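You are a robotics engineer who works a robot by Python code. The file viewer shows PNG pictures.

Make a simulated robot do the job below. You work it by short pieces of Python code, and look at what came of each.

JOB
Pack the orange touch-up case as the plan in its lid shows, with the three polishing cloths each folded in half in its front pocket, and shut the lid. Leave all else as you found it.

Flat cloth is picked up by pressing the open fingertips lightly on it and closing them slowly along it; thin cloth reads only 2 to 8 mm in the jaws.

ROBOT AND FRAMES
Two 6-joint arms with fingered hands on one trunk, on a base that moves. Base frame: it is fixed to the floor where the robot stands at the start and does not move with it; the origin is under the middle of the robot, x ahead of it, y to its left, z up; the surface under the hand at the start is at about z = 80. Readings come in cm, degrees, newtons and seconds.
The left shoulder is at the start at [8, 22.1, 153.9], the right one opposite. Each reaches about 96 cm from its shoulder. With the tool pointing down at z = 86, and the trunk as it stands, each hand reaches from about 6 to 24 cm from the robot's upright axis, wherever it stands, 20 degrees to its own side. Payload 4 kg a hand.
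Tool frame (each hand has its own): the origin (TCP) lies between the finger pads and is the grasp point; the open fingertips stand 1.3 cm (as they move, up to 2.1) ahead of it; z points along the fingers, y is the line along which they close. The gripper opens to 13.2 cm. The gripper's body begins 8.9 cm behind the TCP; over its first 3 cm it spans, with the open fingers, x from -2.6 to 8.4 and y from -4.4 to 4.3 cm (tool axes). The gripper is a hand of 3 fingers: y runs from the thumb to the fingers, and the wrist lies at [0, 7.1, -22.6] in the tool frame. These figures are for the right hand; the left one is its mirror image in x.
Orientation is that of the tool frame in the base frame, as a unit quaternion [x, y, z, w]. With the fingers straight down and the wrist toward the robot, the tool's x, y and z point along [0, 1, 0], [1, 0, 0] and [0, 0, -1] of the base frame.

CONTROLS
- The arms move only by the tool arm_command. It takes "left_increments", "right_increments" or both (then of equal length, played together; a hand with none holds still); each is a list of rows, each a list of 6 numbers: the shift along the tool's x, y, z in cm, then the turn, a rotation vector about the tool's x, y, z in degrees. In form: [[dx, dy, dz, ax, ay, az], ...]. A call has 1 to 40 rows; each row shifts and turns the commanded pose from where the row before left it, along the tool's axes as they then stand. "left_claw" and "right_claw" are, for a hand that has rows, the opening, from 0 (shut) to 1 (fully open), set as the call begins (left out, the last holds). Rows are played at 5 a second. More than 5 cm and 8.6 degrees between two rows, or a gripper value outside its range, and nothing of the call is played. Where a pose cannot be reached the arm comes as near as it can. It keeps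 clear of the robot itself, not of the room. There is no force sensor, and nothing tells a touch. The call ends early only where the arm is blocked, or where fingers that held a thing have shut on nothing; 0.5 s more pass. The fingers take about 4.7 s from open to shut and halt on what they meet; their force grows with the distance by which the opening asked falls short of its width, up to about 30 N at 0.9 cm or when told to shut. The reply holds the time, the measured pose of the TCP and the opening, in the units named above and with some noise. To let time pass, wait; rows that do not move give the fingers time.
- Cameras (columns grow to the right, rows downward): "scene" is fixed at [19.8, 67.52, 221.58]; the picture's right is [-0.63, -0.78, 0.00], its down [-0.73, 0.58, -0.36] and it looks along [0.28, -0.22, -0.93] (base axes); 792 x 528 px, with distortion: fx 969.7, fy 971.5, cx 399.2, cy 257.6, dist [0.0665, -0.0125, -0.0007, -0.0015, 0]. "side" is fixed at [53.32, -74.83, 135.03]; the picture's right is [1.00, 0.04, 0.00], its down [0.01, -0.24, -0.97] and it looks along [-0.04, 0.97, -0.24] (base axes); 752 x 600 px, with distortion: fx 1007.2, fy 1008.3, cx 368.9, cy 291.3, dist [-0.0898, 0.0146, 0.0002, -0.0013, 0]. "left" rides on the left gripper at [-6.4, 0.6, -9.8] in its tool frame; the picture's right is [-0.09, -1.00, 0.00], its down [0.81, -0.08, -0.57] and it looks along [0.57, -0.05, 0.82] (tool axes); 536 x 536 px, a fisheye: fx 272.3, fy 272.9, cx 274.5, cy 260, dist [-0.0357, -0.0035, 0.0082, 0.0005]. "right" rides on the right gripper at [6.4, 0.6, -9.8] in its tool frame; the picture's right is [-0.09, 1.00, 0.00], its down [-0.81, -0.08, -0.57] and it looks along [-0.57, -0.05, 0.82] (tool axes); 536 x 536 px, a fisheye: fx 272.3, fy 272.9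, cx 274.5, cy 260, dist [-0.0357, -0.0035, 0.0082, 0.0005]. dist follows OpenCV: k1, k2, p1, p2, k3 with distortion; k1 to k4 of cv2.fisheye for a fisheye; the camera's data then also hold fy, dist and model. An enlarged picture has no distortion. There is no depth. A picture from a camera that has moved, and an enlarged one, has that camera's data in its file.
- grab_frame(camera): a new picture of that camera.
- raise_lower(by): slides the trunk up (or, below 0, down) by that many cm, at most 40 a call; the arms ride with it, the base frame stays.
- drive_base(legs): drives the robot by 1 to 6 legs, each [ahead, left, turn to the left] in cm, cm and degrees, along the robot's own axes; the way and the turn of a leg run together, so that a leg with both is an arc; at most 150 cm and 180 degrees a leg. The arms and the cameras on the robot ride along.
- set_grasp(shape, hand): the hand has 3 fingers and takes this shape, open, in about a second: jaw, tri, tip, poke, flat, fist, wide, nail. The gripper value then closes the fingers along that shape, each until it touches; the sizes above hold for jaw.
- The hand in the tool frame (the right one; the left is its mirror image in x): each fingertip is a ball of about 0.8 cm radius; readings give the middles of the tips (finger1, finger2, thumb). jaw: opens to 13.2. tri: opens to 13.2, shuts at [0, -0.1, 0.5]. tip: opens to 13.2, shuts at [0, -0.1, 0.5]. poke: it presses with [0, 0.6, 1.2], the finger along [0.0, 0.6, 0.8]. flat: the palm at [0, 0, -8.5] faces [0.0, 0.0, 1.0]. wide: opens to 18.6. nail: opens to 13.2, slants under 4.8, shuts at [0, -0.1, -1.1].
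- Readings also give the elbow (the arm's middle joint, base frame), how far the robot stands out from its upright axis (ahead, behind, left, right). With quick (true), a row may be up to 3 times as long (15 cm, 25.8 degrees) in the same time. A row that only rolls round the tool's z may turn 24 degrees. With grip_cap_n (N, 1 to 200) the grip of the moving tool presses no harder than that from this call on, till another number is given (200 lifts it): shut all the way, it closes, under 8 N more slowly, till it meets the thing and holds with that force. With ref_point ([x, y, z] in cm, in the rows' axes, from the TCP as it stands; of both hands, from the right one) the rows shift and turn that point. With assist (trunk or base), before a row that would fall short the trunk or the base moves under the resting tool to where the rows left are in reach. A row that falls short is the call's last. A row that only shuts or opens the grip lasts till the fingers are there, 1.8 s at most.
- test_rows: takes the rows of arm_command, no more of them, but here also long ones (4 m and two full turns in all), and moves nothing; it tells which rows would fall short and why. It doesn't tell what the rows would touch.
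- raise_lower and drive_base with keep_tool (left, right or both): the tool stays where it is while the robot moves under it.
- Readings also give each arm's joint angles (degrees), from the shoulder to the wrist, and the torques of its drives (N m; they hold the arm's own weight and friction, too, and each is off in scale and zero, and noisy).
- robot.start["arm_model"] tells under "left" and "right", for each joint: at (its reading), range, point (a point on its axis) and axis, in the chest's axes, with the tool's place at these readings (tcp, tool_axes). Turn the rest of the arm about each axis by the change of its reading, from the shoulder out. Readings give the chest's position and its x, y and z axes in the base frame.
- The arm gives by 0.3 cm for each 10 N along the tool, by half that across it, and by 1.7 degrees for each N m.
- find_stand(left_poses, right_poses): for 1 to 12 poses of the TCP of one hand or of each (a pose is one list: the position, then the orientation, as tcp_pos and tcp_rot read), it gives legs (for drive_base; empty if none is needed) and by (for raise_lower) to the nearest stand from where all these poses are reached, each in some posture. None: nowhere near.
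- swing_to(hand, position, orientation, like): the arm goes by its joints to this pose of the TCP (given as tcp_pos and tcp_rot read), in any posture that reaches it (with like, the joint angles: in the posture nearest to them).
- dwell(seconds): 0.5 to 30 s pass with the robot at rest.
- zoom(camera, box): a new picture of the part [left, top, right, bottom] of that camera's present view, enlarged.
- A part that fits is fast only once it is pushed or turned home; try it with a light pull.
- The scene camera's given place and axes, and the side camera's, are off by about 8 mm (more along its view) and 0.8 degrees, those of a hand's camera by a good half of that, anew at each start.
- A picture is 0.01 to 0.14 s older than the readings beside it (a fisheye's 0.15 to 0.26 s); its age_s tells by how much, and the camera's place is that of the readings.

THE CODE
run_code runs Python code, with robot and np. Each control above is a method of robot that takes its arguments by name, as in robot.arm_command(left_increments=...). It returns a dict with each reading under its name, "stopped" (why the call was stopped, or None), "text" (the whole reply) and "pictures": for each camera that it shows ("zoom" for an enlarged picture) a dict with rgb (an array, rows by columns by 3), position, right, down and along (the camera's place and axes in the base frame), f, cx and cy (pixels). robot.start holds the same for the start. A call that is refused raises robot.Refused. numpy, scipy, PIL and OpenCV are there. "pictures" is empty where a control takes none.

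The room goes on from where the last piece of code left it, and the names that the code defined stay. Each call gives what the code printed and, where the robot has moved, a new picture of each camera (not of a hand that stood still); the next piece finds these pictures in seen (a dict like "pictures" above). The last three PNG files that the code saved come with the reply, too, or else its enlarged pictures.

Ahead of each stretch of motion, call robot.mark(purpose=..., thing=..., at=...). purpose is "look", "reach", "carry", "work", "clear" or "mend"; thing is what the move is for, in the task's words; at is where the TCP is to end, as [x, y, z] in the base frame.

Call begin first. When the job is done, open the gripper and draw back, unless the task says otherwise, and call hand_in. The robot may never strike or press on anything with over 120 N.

Request:
begin()

```text
The code runs in /workdir/runs/start0.
t: 0.0
left_tcp_pos: [53.26, 68.72, 114.89]
left_tcp_rot: [0.685, 0.685, 0.248, -0.004]
left_width: 13.19
left_shape: jaw
left_fingertips: [[-1.18, 7.41, 0.47], [1.21, 7.42, 0.48], [0.02, -7.41, 0.38]]
left_joint angles: [41.0, 37.0, 0.0, 78.1, -30.5, -115.5, -47.1]
left_joint torques: [0.32, 17.05, 0.71, 6.75, -0.24, 0.0, 0.09]
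left_elbow: [27.3, 38.9, 126.3]
right_tcp_pos: [56.12, 8.37, 98.64]
right_tcp_rot: [0.705, 0.709, -0.003, 0.003]
right_width: 13.19
right_shape: jaw
right_fingertips: [[1.19, 7.29, 0.48], [-1.09, 7.4, 0.45], [0.0, -7.5, 0.39]]
right_joint angles: [-29.0, 45.7, 0.0, 35.3, 19.8, -116.0, 32.0]
right_joint torques: [-0.09, 25.49, -4.98, 8.11, 0.09, -0.67, -0.11]
right_elbow: [33.8, -7.8, 130.5]
trunk travel left (down, up): [-79.2, 4.8]
robot x, y, heading: [0.26, -0.09, -0.2]
stands out: [70.0, 29.0, 71.0, 32.0]
chest position: [0.48, 0.3, 153.9]
chest axes: [[1.0, 0.0, -0.0031], [0.0, 1.0, -0.002], [0.0031, 0.002, 1.0]]
at 0 s; pictures: scene, right, left, side
```

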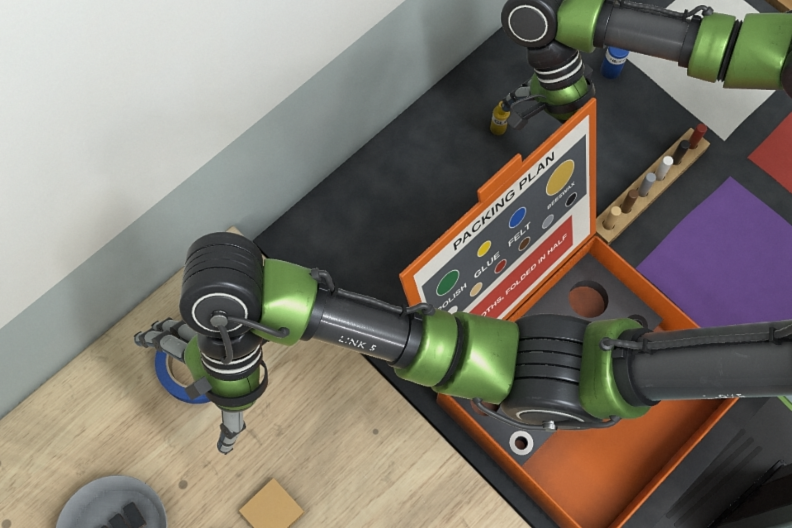

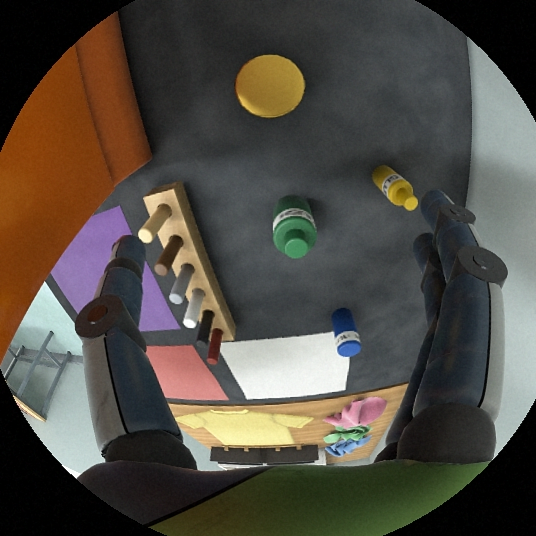

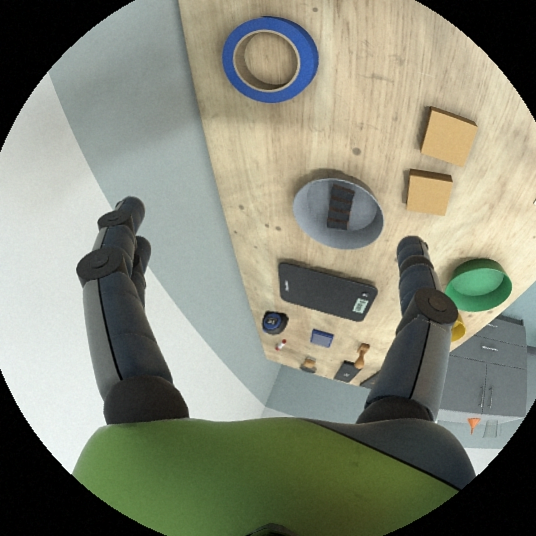

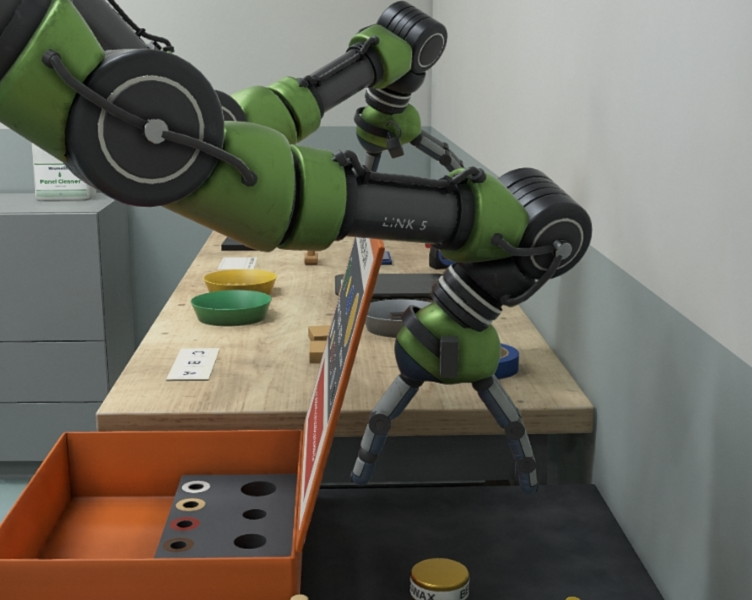

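```python
print(robot.start.keys())
for k,v in robot.start['pictures'].items():
    print(k,{a:(b if a!='rgb' else b.shape) for a,b in v.items()})
print(robot.start['arm_model'])
r=robot.zoom(camera='scene',box=[390,90,630,350])
print(r['text'])
r=robot.zoom(camera='scene',box=[430,220,792,528])
r=robot.zoom(camera='scene',box=[560,0,792,330])
```

```text
dict_keys(['stopped', 'text', 't', 'left_tcp_pos', 'left_tcp_rot', 'left_width', 'left_shape', 'left_fingertips', 'left_joint angles', 'left_joint torques', 'left_elbow', 'right_tcp_pos', 'right_tcp_rot', 'right_width', 'right_shape', 'right_fingertips', 'right_joint angles', 'right_joint torques', 'right_elbow', 'trunk travel left (down, up)', 'robot x, y, heading', 'stands out', 'chest position', 'chest axes', 'pictures', 'arm_model'])
scene {'position': array([ 19.8 ,  67.52, 221.58]), 'right': array([-0.6261, -0.7798,  0.    ]), 'down': array([-0.7286,  0.585 , -0.3561]), 'along': array([ 0.2777, -0.2229, -0.9345]), 'f': 969.7, 'cx': 399.2, 'cy': 257.6, 'fy': 971.5, 'dist': array([ 0.0665, -0.0125, -0.0007, -0.0015,  0.    ]), 'model': 'radial', 'age_s': 0.114, 'rgb': (528, 792, 3)}
right {'position': array([ 56.58,  14.83, 108.44]), 'right': array([ 9.961e-01, -8.830e-02,  5.000e-04]), 'down': array([-0.0722, -0.8111,  0.5804]), 'along': array([-0.0507, -0.5782, -0.8144]), 'f': 272.3, 'cx': 274.5, 'cy': 260.0, 'fy': 272.9, 'dist': array([-0.0357, -0.0035,  0.0082,  0.0005]), 'model': 'fisheye', 'age_s': 0.235, 'rgb': (536, 536, 3)}
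left {'position': array([ 50.89,  59.29, 121.55]), 'right': array([-0.9305, -0.0239, -0.3657]), 'down': array([-0.3136,  0.5685,  0.7607]), 'along': array([ 0.1896,  0.8224, -0.5364]), 'f': 272.3, 'cx': 274.5, 'cy': 260.0, 'fy': 272.9, 'dist': array([-0.0357, -0.0035,  0.0082,  0.0005]), 'model': 'fisheye', 'age_s': 0.205, 'rgb': (536, 536, 3)}
side {'position': array([ 53.32, -74.83, 135.03]), 'right': array([0.9992, 0.041 , 0.    ]), 'down': array([ 0.0097, -0.2375, -0.9713]), 'along': array([-0.0398,  0.9705, -0.2377]), 'f': 1007.2, 'cx': 368.9, 'cy': 291.3, 'fy': 1008.3, 'dist': array([-0.0898,  0.0146,  0.0002, -0.0013,  0.    ]), 'model': 'radial', 'age_s': 0.092, 'rgb': (600, 752, 3)}
{'left': {'at': [40.97, 37.02, 0.0, 78.09, -30.46, -115.53, -47.09], 'range': [[-107.0, 107.0], [-66.0, 124.0], [0.0, 0.0], [2.0, 147.0], [-164.0, 164.0], [-115.0, 115.0], [-172.0, 172.0]], 'point': [[7.49, 21.76, 10.44], [7.52, 21.78, 0.08], [12.66, 26.24, -8.88], [26.94, 38.62, -27.48], [35.63, 46.18, -26.23], [51.5, 59.97, -16.29], [49.1, 62.12, -22.5]], 'axis': [[-0.0031, -0.002, 1.0], [0.6557, -0.755, 0.0006], [0.0, 0.0, 0.0], [0.6557, -0.755, 0.0006], [-0.6823, -0.5929, -0.4277], [0.7291, -0.5088, -0.4578], [0.3426, -0.3077, 0.8877]], 'slides': [False, False, False, False, False, False, False], 'tcp': [52.54, 68.27, -38.4], 'tool_axes': [[-0.0624, 0.9353, 0.3483], [0.9383, -0.064, 0.3398], [0.3401, 0.348, -0.8736]]}, 'right': {'at': [-29.03, 45.74, 0.0, 35.35, 19.81, -116.01, 32.02], 'range': [[-107.0, 107.0], [-66.0, 124.0], [0.0, 0.0], [2.0, 147.0], [-164.0, 164.0], [-115.0, 115.0], [-172.0, 172.0]], 'point': [[7.49, -22.41, 10.35], [7.52, -22.39, -0.01], [14.59, -18.46, -7.83], [33.39, -8.02, -23.35], [42.35, -3.05, -28.75], [62.45, 8.11, -32.27], [57.98, 8.07, -37.66]], 'axis':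 [[0.0031, 0.002, -1.0], [0.4853, -0.8743, -0.0002], [0.0, 0.0, 0.0], [0.4853, -0.8743, -0.0002], [0.8643, 0.4798, -0.1512], [0.4118, -0.8474, -0.3351], [-0.6386, -0.006, -0.7695]], 'slides': [False, False, False, False, False, False, False], 'tcp': [55.5, 7.99, -54.87], 'tool_axes': [[-0.0044, 1.0, -0.0042], [1.0, 0.0044, 0.0054], [0.0054, -0.0041, -1.0]]}}
2.02 times; it has an f, cx and cy of its own
at 0 s; pictures: 002_zoom.png, 003_zoom.png, 004_zoom.png
```

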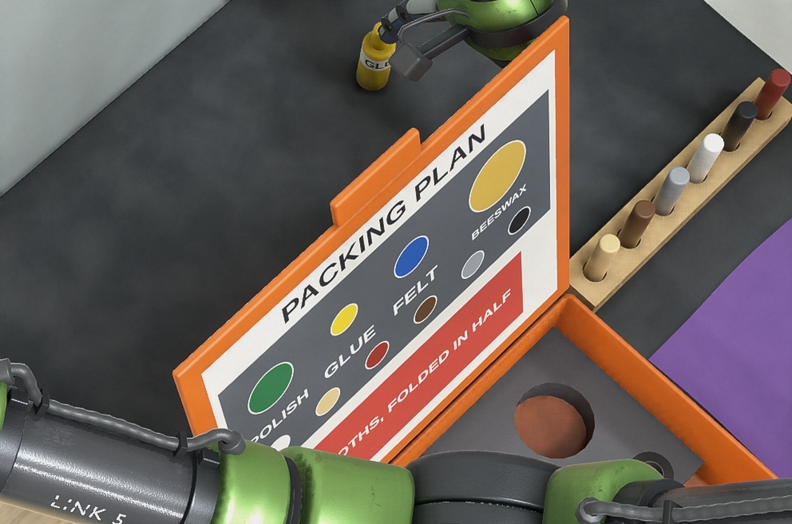

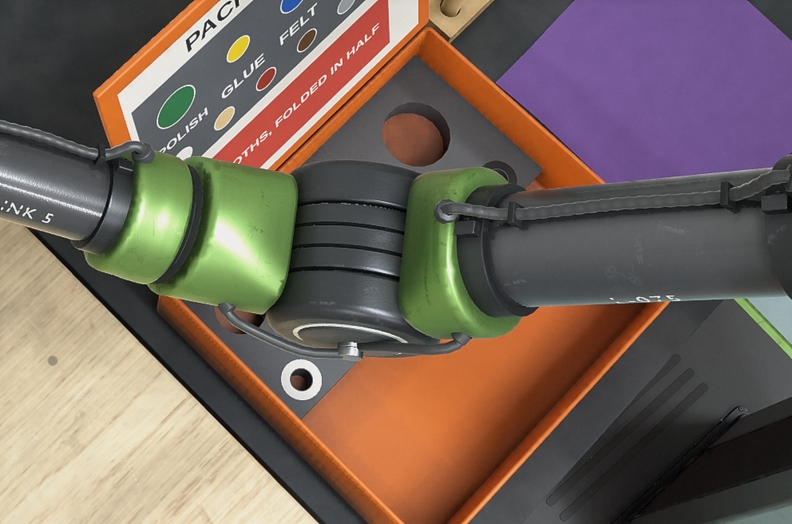

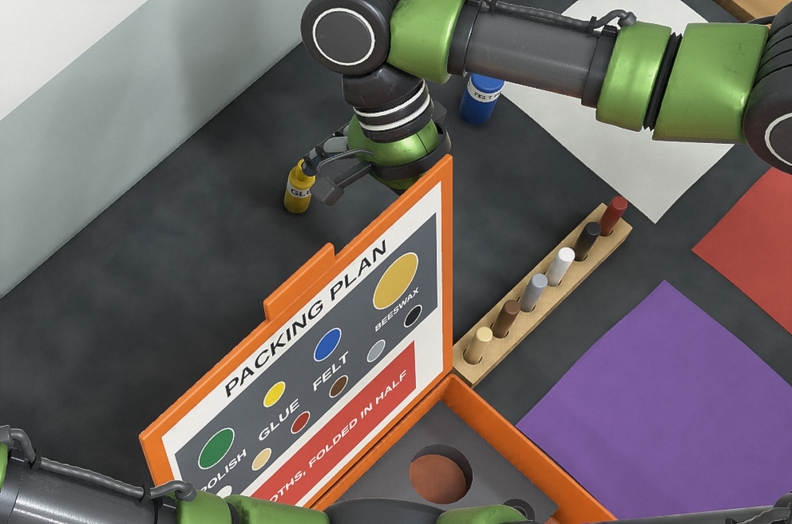

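```python
import cv2, numpy as np
from PIL import Image
from scipy.spatial.transform import Rotation as R, Slerp
np.set_printoptions(precision=2,suppress=True,linewidth=160)
def Km(c): return np.array([[c['f'],0,c['cx']],[0,c.get('fy',c['f']),c['cy']],[0,0,1.]])
def Rm(c): return np.stack([c['right'],c['down'],c['along']],1)
def ray(c,u,v):
    p=np.array([[[u,v]]],float)
    d=c.get('dist',None)
    if d is None or len(d)==0: x=np.array([(u-c['cx'])/c['f'],(v-c['cy'])/c.get('fy',c['f'])])
    elif c.get('model')=='fisheye': x=cv2.fisheye.undistortPoints(p,Km(c),np.array(d,float))[0,0]
    else: x=cv2.undistortPoints(p,Km(c),np.array(d,float))[0,0]
    w=Rm(c)@np.array([x[0],x[1],1.]); return np.array(c['position'],float),w/np.linalg.norm(w)
def onz(c,u,v,z):
    o,d=ray(c,u,v); return o+d*(z-o[2])/d[2]
def proj(c,P):
    P=np.atleast_2d(np.array(P,float)); q=(P-c['position'])@Rm(c)
    d=c.get('dist',None)
    if d is None or len(d)==0: return np.stack([c['cx']+c['f']*q[:,0]/q[:,2],c['cy']+c.get('fy',c['f'])*q[:,1]/q[:,2]],1)
    if c.get('model')=='fisheye':
        r=np.hypot(q[:,0],q[:,1]); th=np.arctan2(r,q[:,2]); td=th*(1+d[0]*th**2+d[1]*th**4+d[2]*th**6+d[3]*th**8)
        return np.stack([c['cx']+c['f']*td*q[:,0]/r,c['cy']+c['fy']*td*q[:,1]/r],1)
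    return cv2.projectPoints(q,np.zeros(3),np.zeros(3),Km(c),np.array(d,float))[0][:,0]
def tri(*obs):
    A=np.zeros((3,3));b=np.zeros(3);L=[]
    for c,u,v in obs:
        o,d=ray(c,u,v);M=np.eye(3)-np.outer(d,d);A+=M;b+=M@o;L.append((o,M))
    p=np.linalg.solve(A,b); return p,[round(float(np.linalg.norm(M@(p-o))),2) for o,M in L]
def crop(c,box,s,name):
    im=Image.fromarray(c['rgb']).crop(box); im=im.resize((int(im.width*s),int(im.height*s)),Image.BICUBIC); im.save(name)
S0=robot.start['pictures']
Z={}
Z['a']=robot.zoom(camera='right',box=[120,30,440,400])['pictures']['zoom']
Z['b']=robot.zoom(camera='side',box=[0,380,330,600])['pictures']['zoom']
Z['c']=robot.zoom(camera='right',box=[20,160,400,500])['pictures']['zoom']
print({a:(b if a!='rgb' else b.shape) for a,b in Z['a'].items()})
```

```text
{'position': array([ 56.58,  14.83, 108.44]), 'right': array([ 1.  , -0.09,  0.  ]), 'down': array([-0.07, -0.81,  0.58]), 'along': array([-0.05, -0.58, -0.81]), 'f': 246.1, 'cx': 254.7, 'cy': 367.8, 'age_s': 0.235, 'rgb': (536, 536, 3)}
at 0 s; pictures: 005_zoom.png, 006_zoom.png, 007_zoom.png
```

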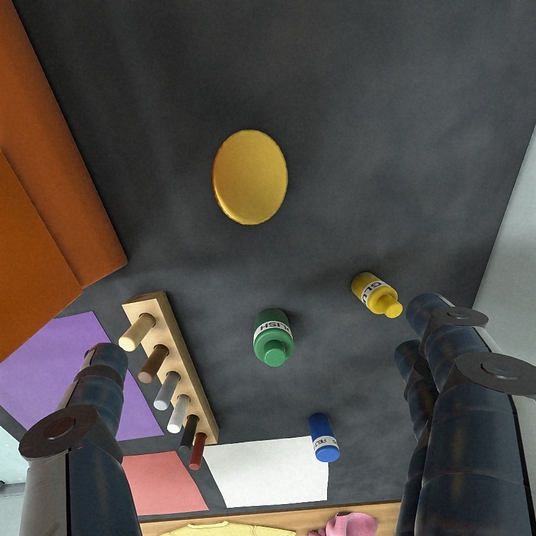

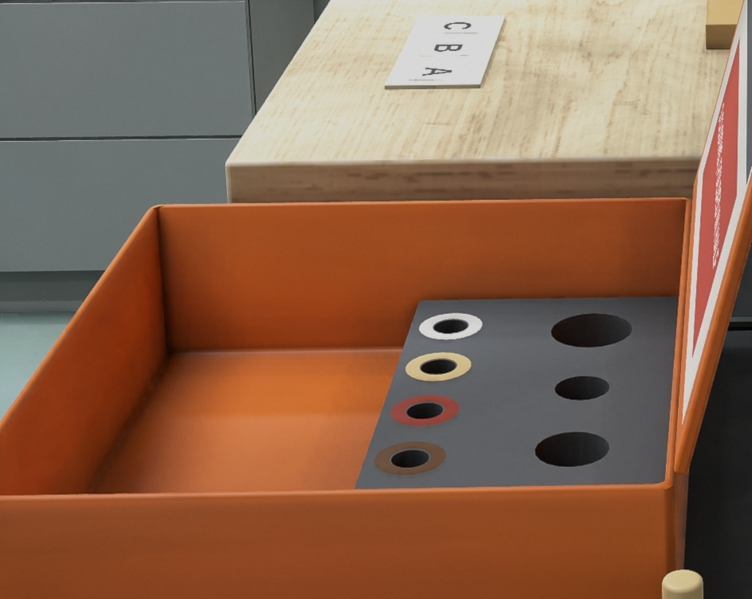

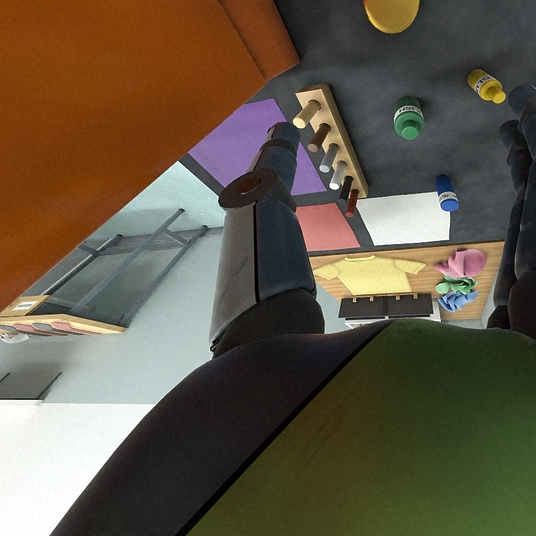

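```python
sc,sd,rc,lc=S0['scene'],S0['side'],S0['right'],S0['left']
print('lid top -y corner',tri((sc,595,99),(sd,383,241)))
print('lid top +y corner',onz(sc,401,274,111), )
print('hinge -y',tri((sc,596,236),(sd,297,557)))
print('white ring',tri((sc,521,442),(sd,196,487)))
print('glue base', tri((sc,498,130),(rc,381,173)))
print('glue tip', onz(rc,411,203,88))
print('blue base', tri((sc,613,72),(rc,342,317)))
print('tan stick top',tri((sc,616,211),(rc,146,236),(sd,299,597)))
print('brown top',tri((sc,633,194),(rc,161,270)))
print('grey top',tri((sc,650,177),(rc,176,298)))
print('white top',tri((sc,667,160),(rc,190,322)))
print('black top',tri((sc,685,144),(rc,201,344)))
print('red top',tri((sc,702,128),(rc,212,361)))
print('wax',tri((sd,440,572),(rc,270,85)))
print('purple far corner',tri((sc,730,177),(rc,181,329)))
print('white corner',tri((sc,726,139),(rc,220,342)))
for n,p in dict(pur1=(730,177),pur2=(637,267),red=(748,158),wh=(726,139),wh2=(630,58),tbl_corner=(237,228),tbl_wall=(415,100),tbl_near=(768,401),tbl_near2=(665,527)).items(): print(n,onz(sc,*p,80))
for n,p in dict(pur1=(181,329),pur2=(121,206),pur3=(48,277),red1=(191,346),red2=(228,399),wh1=(220,342),wh2=(245,398),wh3=(347,389),wh4=(350,336),wall=(470,100)).items(): print(n,onz(rc,*p,80))
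crop(sc,(560,100,792,420),3,'a.png');crop(rc,(20,140,400,440),3,'b.png')
```

```text
lid top -y corner (array([ 51.28,  11.67, 118.45]), [0.29, 0.29])
lid top +y corner [ 50.87  42.3  111.  ]
hinge -y (array([43.42, 10.79, 88.23]), [0.41, 0.41])
white ring (array([27.86, 38.26, 82.4 ]), [0.46, 0.46])
glue base (array([74.77,  0.09, 63.31]), [0.21, 0.21])
glue tip [67.95  5.43 88.  ]
blue base (array([ 63.5 , -12.2 ,  84.64]), [0.32, 0.32])
tan stick top (array([44.21,  4.86, 87.93]), [1.09, 0.83, 0.56])
brown top (array([45.15,  2.32, 90.22]), [0.52, 0.52])
grey top (array([45.55, -1.27, 90.34]), [0.32, 0.32])
white top (array([45.93, -5.01, 90.3 ]), [0.13, 0.13])
black top (array([46.1 , -8.84, 90.37]), [0.04, 0.04])
red top (array([ 46.4 , -12.76,  90.19]), [0.04, 0.04])
wax (array([56.5 , 15.62, 84.15]), [0.22, 0.22])
purple far corner (array([ 39.25, -15.04,  82.49]), [0.3, 0.3])
white corner (array([ 44.46, -19.75,  81.56]), [0.14, 0.14])
pur1 [ 39.42 -16.21  80.  ]
pur2 [37.54  5.95 80.  ]
red [ 40.   -20.86  80.  ]
wh [ 44.63 -20.59  80.  ]
wh2 [ 65.51 -19.05  80.  ]
tbl_corner [81.77 50.57 80.  ]
tbl_wall [82.04 14.19 80.  ]
tbl_near [10.47  5.62 80.  ]
tbl_near2 [ 7.04 29.93 80.  ]
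pur1 [ 37.65 -18.32  80.  ]
pur2 [36.04  4.79 80.  ]
pur3 [11.99 -5.49 80.  ]
red1 [ 37.94 -23.16  80.  ]
red2 [ 39.89 -45.62  80.  ]
wh1 [ 43.82 -21.93  80.  ]
wh2 [ 44.25 -44.88  80.  ]
wh3 [ 68.37 -43.51  80.  ]
wh4 [ 66.37 -22.52  80.  ]
wall [80.13 15.89 80.  ]
at 0 s; pictures: a.png, b.png
```

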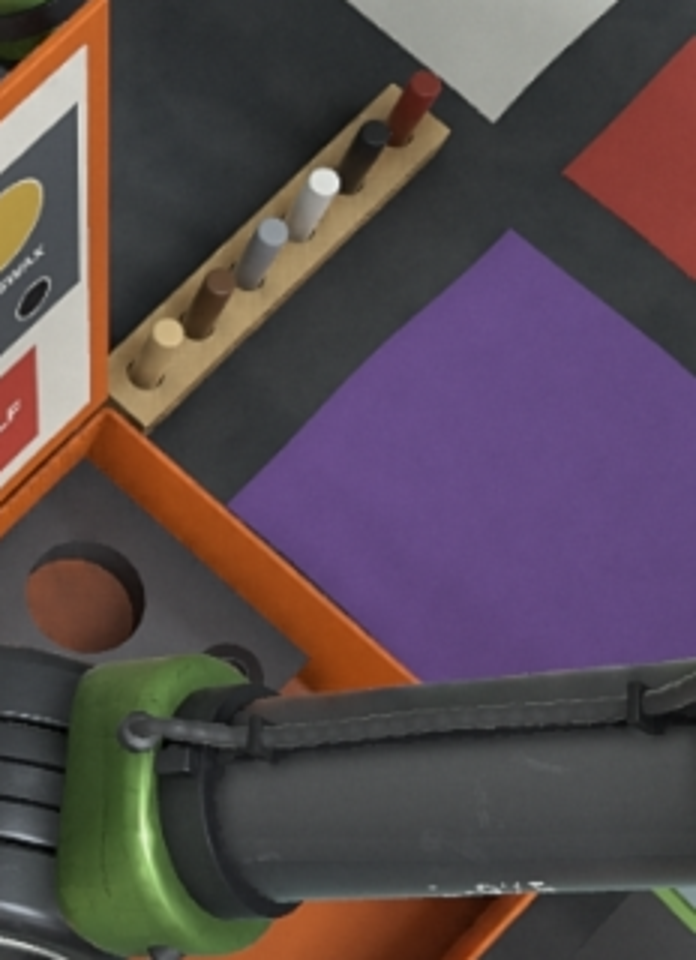

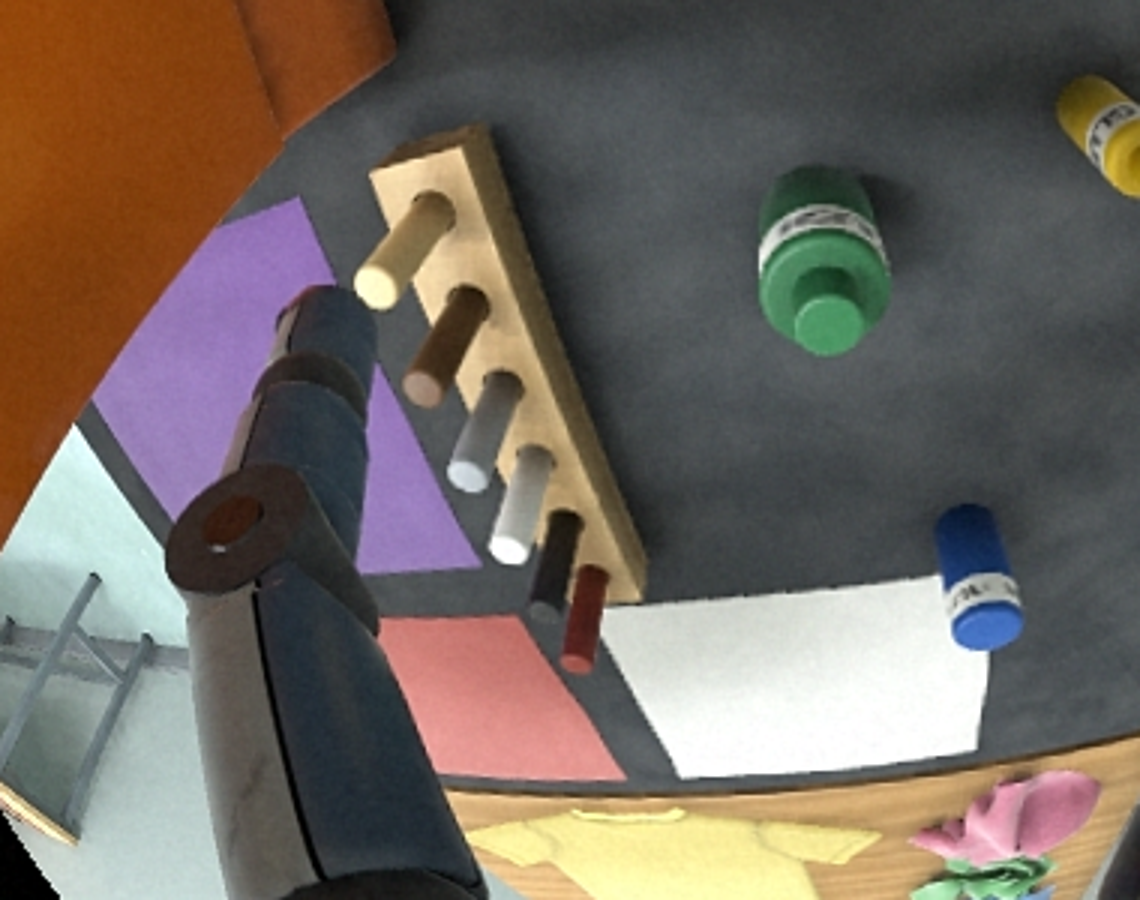

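```python
AM=robot.start['arm_model']
IDX=[0,1,3,4,5,6]
def fk(h,q,chest=None):
    m=AM[h]; Rr=np.eye(3); t=np.zeros(3); pts=[]; axs=[]
    for i in range(7):
        p=np.array(m['point'][i]); a=np.array(m['axis'][i])
        pts.append(Rr@p+t); axs.append(Rr@a)
        if i==2: continue
        Ri=R.from_rotvec(a/np.linalg.norm(a)*np.radians(q[i]-m['at'][i])).as_matrix()
        t=t+Rr@(p-Ri@p); Rr=Rr@Ri
    P=Rr@np.array(m['tcp'])+t; T=Rr@R.from_matrix(np.array(m['tool_axes']).T).as_matrix()
    pts=np.array(pts);axs=np.array(axs)
    if chest is not None:
        cp,cR=chest; P=cp+cR@P; T=cR@T; pts=pts@cR.T+cp; axs=axs@cR.T
    return P,T,pts,axs
def chest_of(r): return np.array(r['chest position'],float),R.from_matrix(np.array(r['chest axes']).T).as_matrix()
def ik(h,P,T,q0,chest,it=60):
    q=np.array(q0,float)
    for k in range(it):
        p,t,pts,axs=fk(h,q,chest)
        e=np.r_[P-p,20*R.from_matrix(T@t.T).as_rotvec()]
        if np.linalg.norm(e)<0.01: break
        J=np.array([np.r_[np.cross(axs[i],p-pts[i]),20*axs[i]] for i in IDX]).T
        dq=np.linalg.solve(J.T@J+0.05*np.eye(6),J.T@e); dq*=min(1,0.3/np.abs(dq).max())
        q[IDX]+=np.degrees(dq)
    return q,np.linalg.norm(e)
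def margin(h,q):
    rg=np.array(AM[h]['range']); return min(min(q[i]-rg[i,0],rg[i,1]-q[i]) for i in IDX)
def TD(yaw,tilt=0,tdir=0):
    # fingers down, tool y at heading yaw; then lean the fingers' direction by tilt toward heading tdir
    y=np.array([np.cos(np.radians(yaw)),np.sin(np.radians(yaw)),0]);z=np.array([0,0,-1.]);T=np.stack([np.cross(y,z),y,z],1)
    d=np.array([np.cos(np.radians(tdir)),np.sin(np.radians(tdir)),0])
    return R.from_rotvec(np.cross(z,d)*np.radians(tilt)).as_matrix()@T
st=robot.start
for h in ['left','right']:
    print(fk(h,st[h+'_joint angles'],chest_of(st))[0],st[h+'_tcp_pos'])
for z in (20,30,40): print(z,onz(sc,779,398,z),onz(sc,791,408,z),onz(sc,770,465,z))
robot.zoom(camera='side',box=[330,250,580,510])
robot.zoom(camera='scene',box=[620,370,792,528])
robot.zoom(camera='scene',box=[120,280,320,470])
```

```text
[ 52.86  68.53 115.19] [53.26, 68.72, 114.89]
[55.77  8.12 98.78] [56.12, 8.37, 98.64]
20 [  5.54 -22.85  20.  ] [  2.56 -23.22  20.  ] [ -2.83 -11.24  20.  ]
30 [  6.25 -18.36  30.  ] [  3.42 -18.72  30.  ] [-1.71 -7.33 30.  ]
40 [  6.96 -13.88  40.  ] [  4.27 -14.22  40.  ] [-0.59 -3.42 40.  ]
at 0 s; pictures: 008_zoom.png, 009_zoom.png, 010_zoom.png
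```

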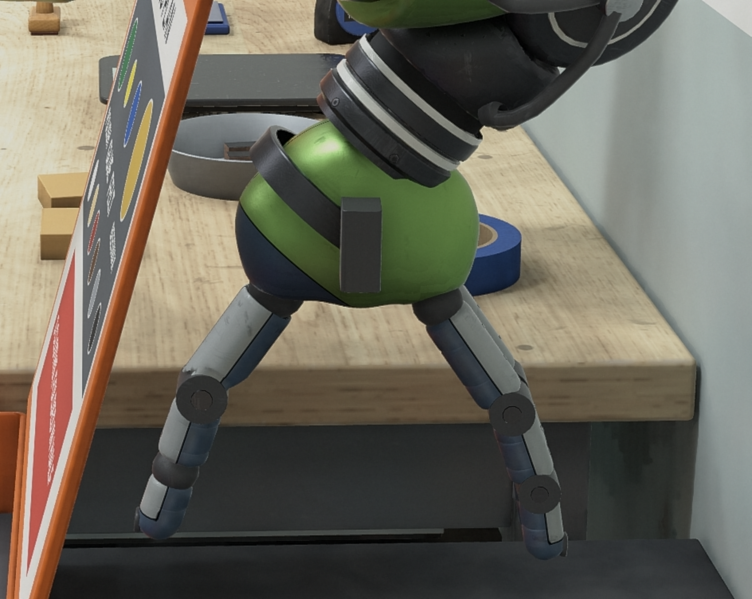

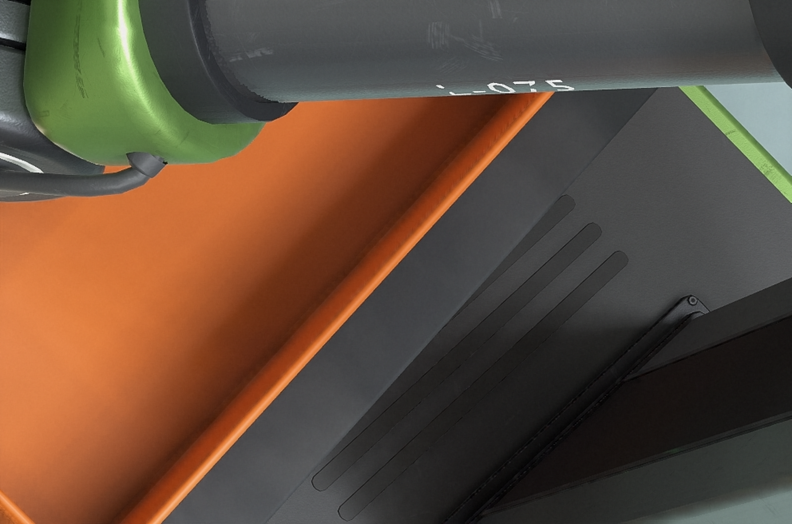

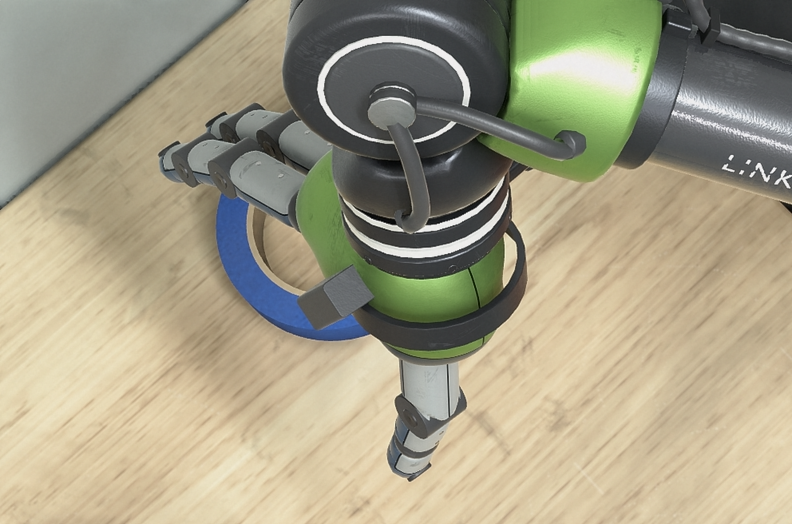

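```python
def zm(cam,u,v,w,key=None):
    H,W={'scene':(528,792),'side':(600,752),'left':(536,536),'right':(536,536)}[cam]
    h=w*H/W
    l=int(round(min(max(u-w/2,0),W-w))); t=int(round(min(max(v-h/2,0),H-h)))
    c=robot.zoom(camera=cam,box=[l,t,int(l+w),int(round(t+h))])['pictures']['zoom']; c['cam']=cam
    if key: Z[key]=c
    return c
def sheet(cs,name,cols=2):
    ims=[c['rgb'] if isinstance(c,dict) else c for c in cs]
    h=max(i.shape[0] for i in ims);w=max(i.shape[1] for i in ims);rows=(len(ims)+cols-1)//cols
    o=np.zeros((h*rows,w*cols,3),np.uint8)
    for k,i in enumerate(ims): o[k//cols*h:k//cols*h+i.shape[0],k%cols*w:k%cols*w+i.shape[1]]=i
    Image.fromarray(o).save(name)
a=zm('right',270,86,100,'r0wax');b=zm('right',294,226,100,'r0pol');c=zm('right',396,188,100,'r0glue');d=zm('right',346,333,100,'r0felt')
sheet([a,b,c,d],'a.png')
a=zm('right',170,240,130,'r0rack1');b=zm('right',200,320,110,'r0rack2')
sheet([a,b],'b.png')
a=zm('side',440,560,125,'s0wax');b=zm('scene',660,180,170,'c0rack')
sheet([a,b],'c.png')
for k in ['r0wax','r0pol','s0wax']: print({a:(b if a!='rgb' else b.shape) for a,b in Z[k].items()})
```

```text
{'position': array([ 56.58,  14.83, 108.44]), 'right': array([ 1.  , -0.09,  0.  ]), 'down': array([-0.07, -0.81,  0.58]), 'along': array([-0.05, -0.58, -0.81]), 'f': 823.7, 'cx': 287.5, 'cy': 941.7, 'age_s': 0.235, 'rgb': (536, 536, 3), 'cam': 'right'}
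{'position': array([ 56.58,  14.83, 108.44]), 'right': array([ 1.  , -0.09,  0.  ]), 'down': array([-0.07, -0.81,  0.58]), 'along': array([-0.05, -0.58, -0.81]), 'f': 1381.2, 'cx': 160.8, 'cy': 452.6, 'age_s': 0.235, 'rgb': (536, 536, 3), 'cam': 'right'}
{'position': array([ 53.32, -74.83, 135.03]), 'right': array([1.  , 0.04, 0.  ]), 'down': array([ 0.01, -0.24, -0.97]), 'along': array([-0.04,  0.97, -0.24]), 'f': 5902.2, 'cx': -48.7, 'cy': -1226.5, 'age_s': 0.092, 'rgb': (599, 752, 3), 'cam': 'side'}
at 0 s; pictures: a.png, b.png, c.png
```

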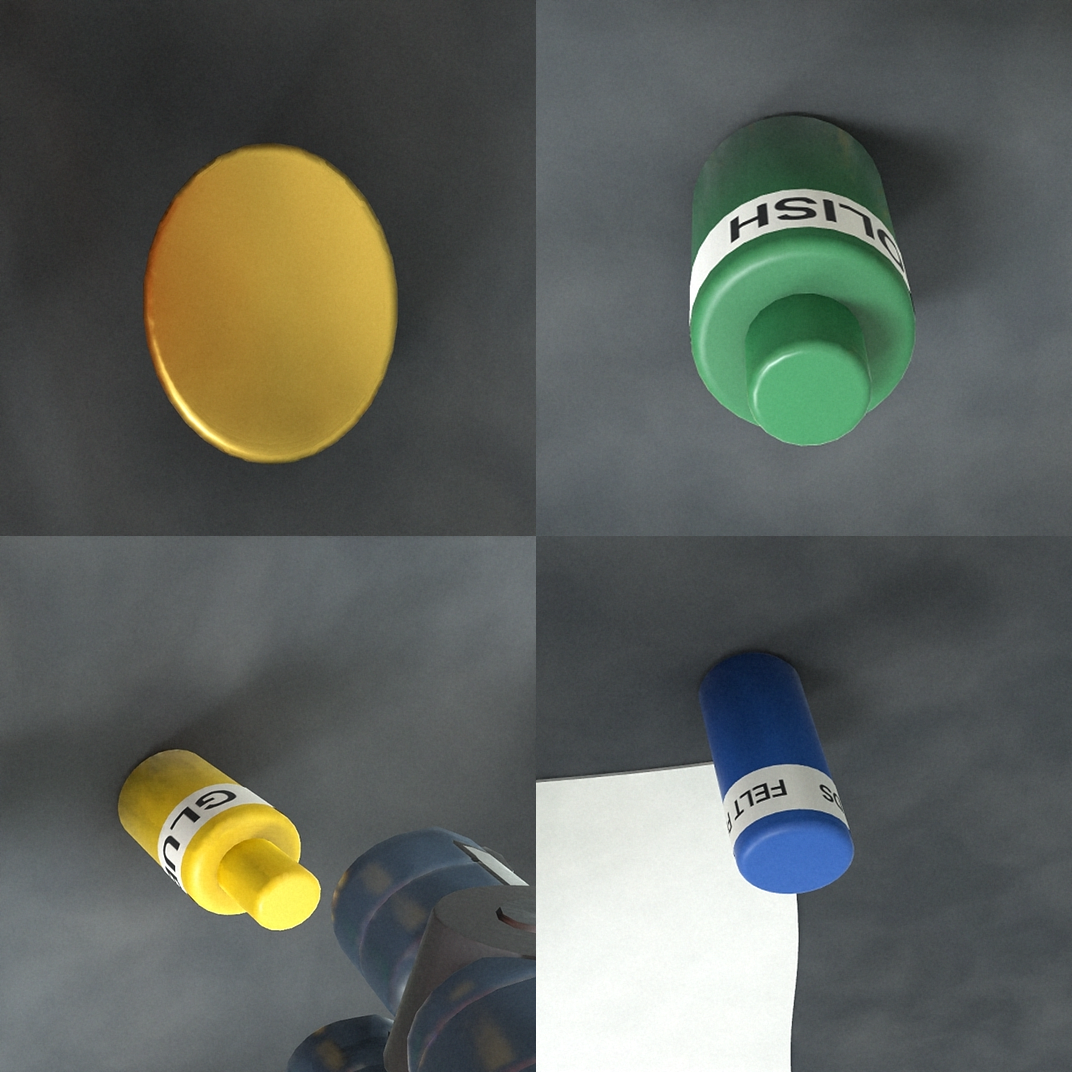

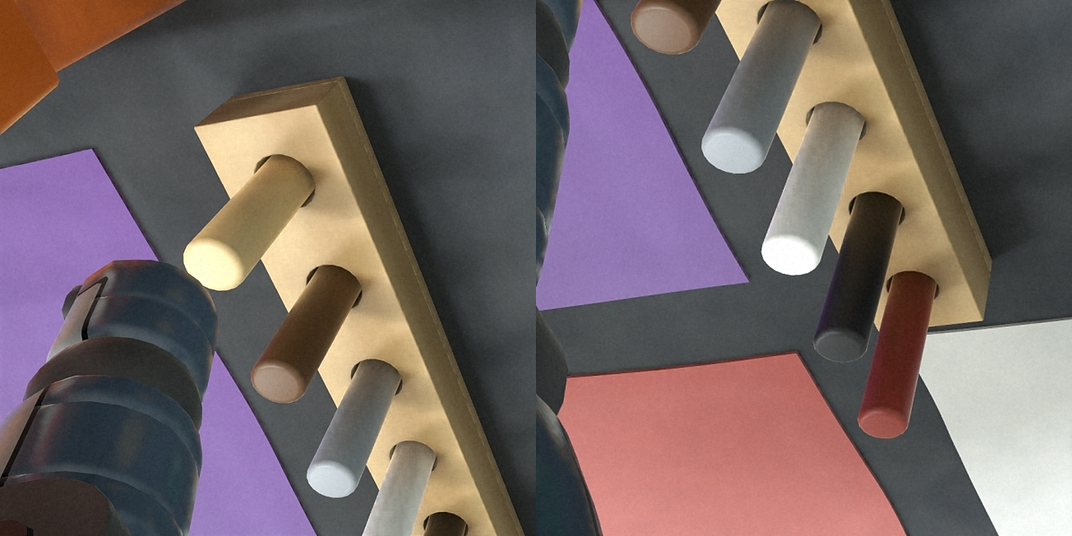

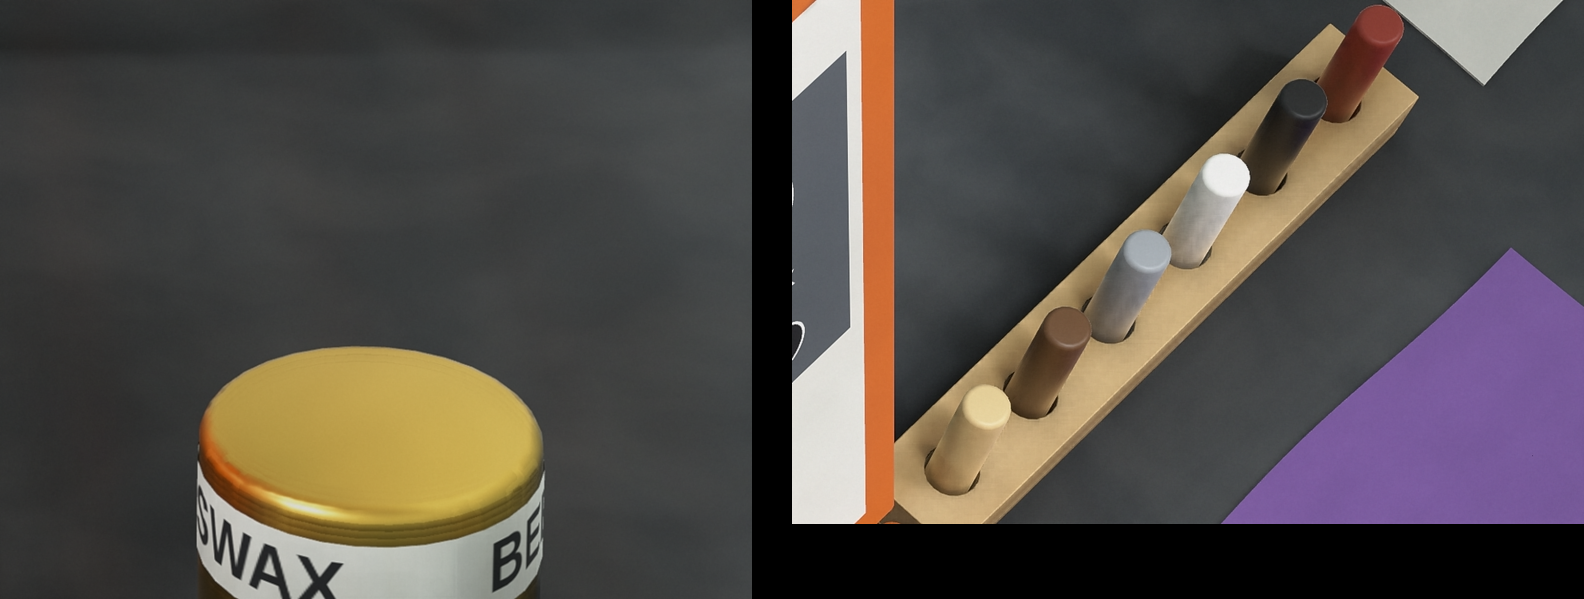

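```python
def mk(c,pts,col=(255,0,0),r=4):
    im=c['rgb'].copy() if isinstance(c,dict) else c
    for u,v in np.atleast_2d(pts):
        if np.isfinite(u) and abs(u)<5000 and abs(v)<5000: cv2.drawMarker(im,(int(round(u)),int(round(v))),col,cv2.MARKER_CROSS,2*r+1,1)
    return im
def pose(r,h): return np.array(r[h+'_tcp_pos'],float),R.from_quat(r[h+'_tcp_rot']).as_matrix()
def tips(r,h):
    P,T=pose(r,h); return P+np.array(r[h+'_fingertips'])@T.T
print(tips(st,'right'),tips(st,'left'))
a=zm('side',362,460,125,'s0thumb');b=zm('side',520,460,125,'s0fing');c=zm('side',270,520,200,'s0foam');d=zm('side',385,260,125,'s0lidtop')
sheet([mk(a,proj(a,tips(st,'right'))),mk(b,proj(b,tips(st,'right'))),c,d],'a.png')
a=zm('scene',170,360,132,'c0lf');b=zm('scene',230,430,132,'c0lt');c=zm('scene',510,430,132,'c0white');d=zm('scene',600,275,170,'c0wax')
sheet([mk(a,proj(a,tips(st,'left'))),mk(b,proj(b,tips(st,'left'))),c,d],'b.png')
a=zm('right',125,260,100,'r0thumb');b=zm('right',435,225,100,'r0fing');c=zm('left',412,258,100,'l0thumb');d=zm('left',135,230,100,'l0fing')
sheet([mk(a,proj(a,tips(st,'right'))),mk(b,proj(b,tips(st,'right'))),mk(c,proj(c,tips(st,'left'))),mk(d,proj(d,tips(st,'left')))],'c.png')
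```

```text
[[63.4   9.6  98.15]
 [63.53  7.32 98.2 ]
 [48.62  8.32 98.25]] [[ 60.46  67.32 116.55]
 [ 60.32  69.56 117.37]
 [ 46.42  69.33 112.09]]
at 0 s; pictures: a.png, b.png, c.png
```

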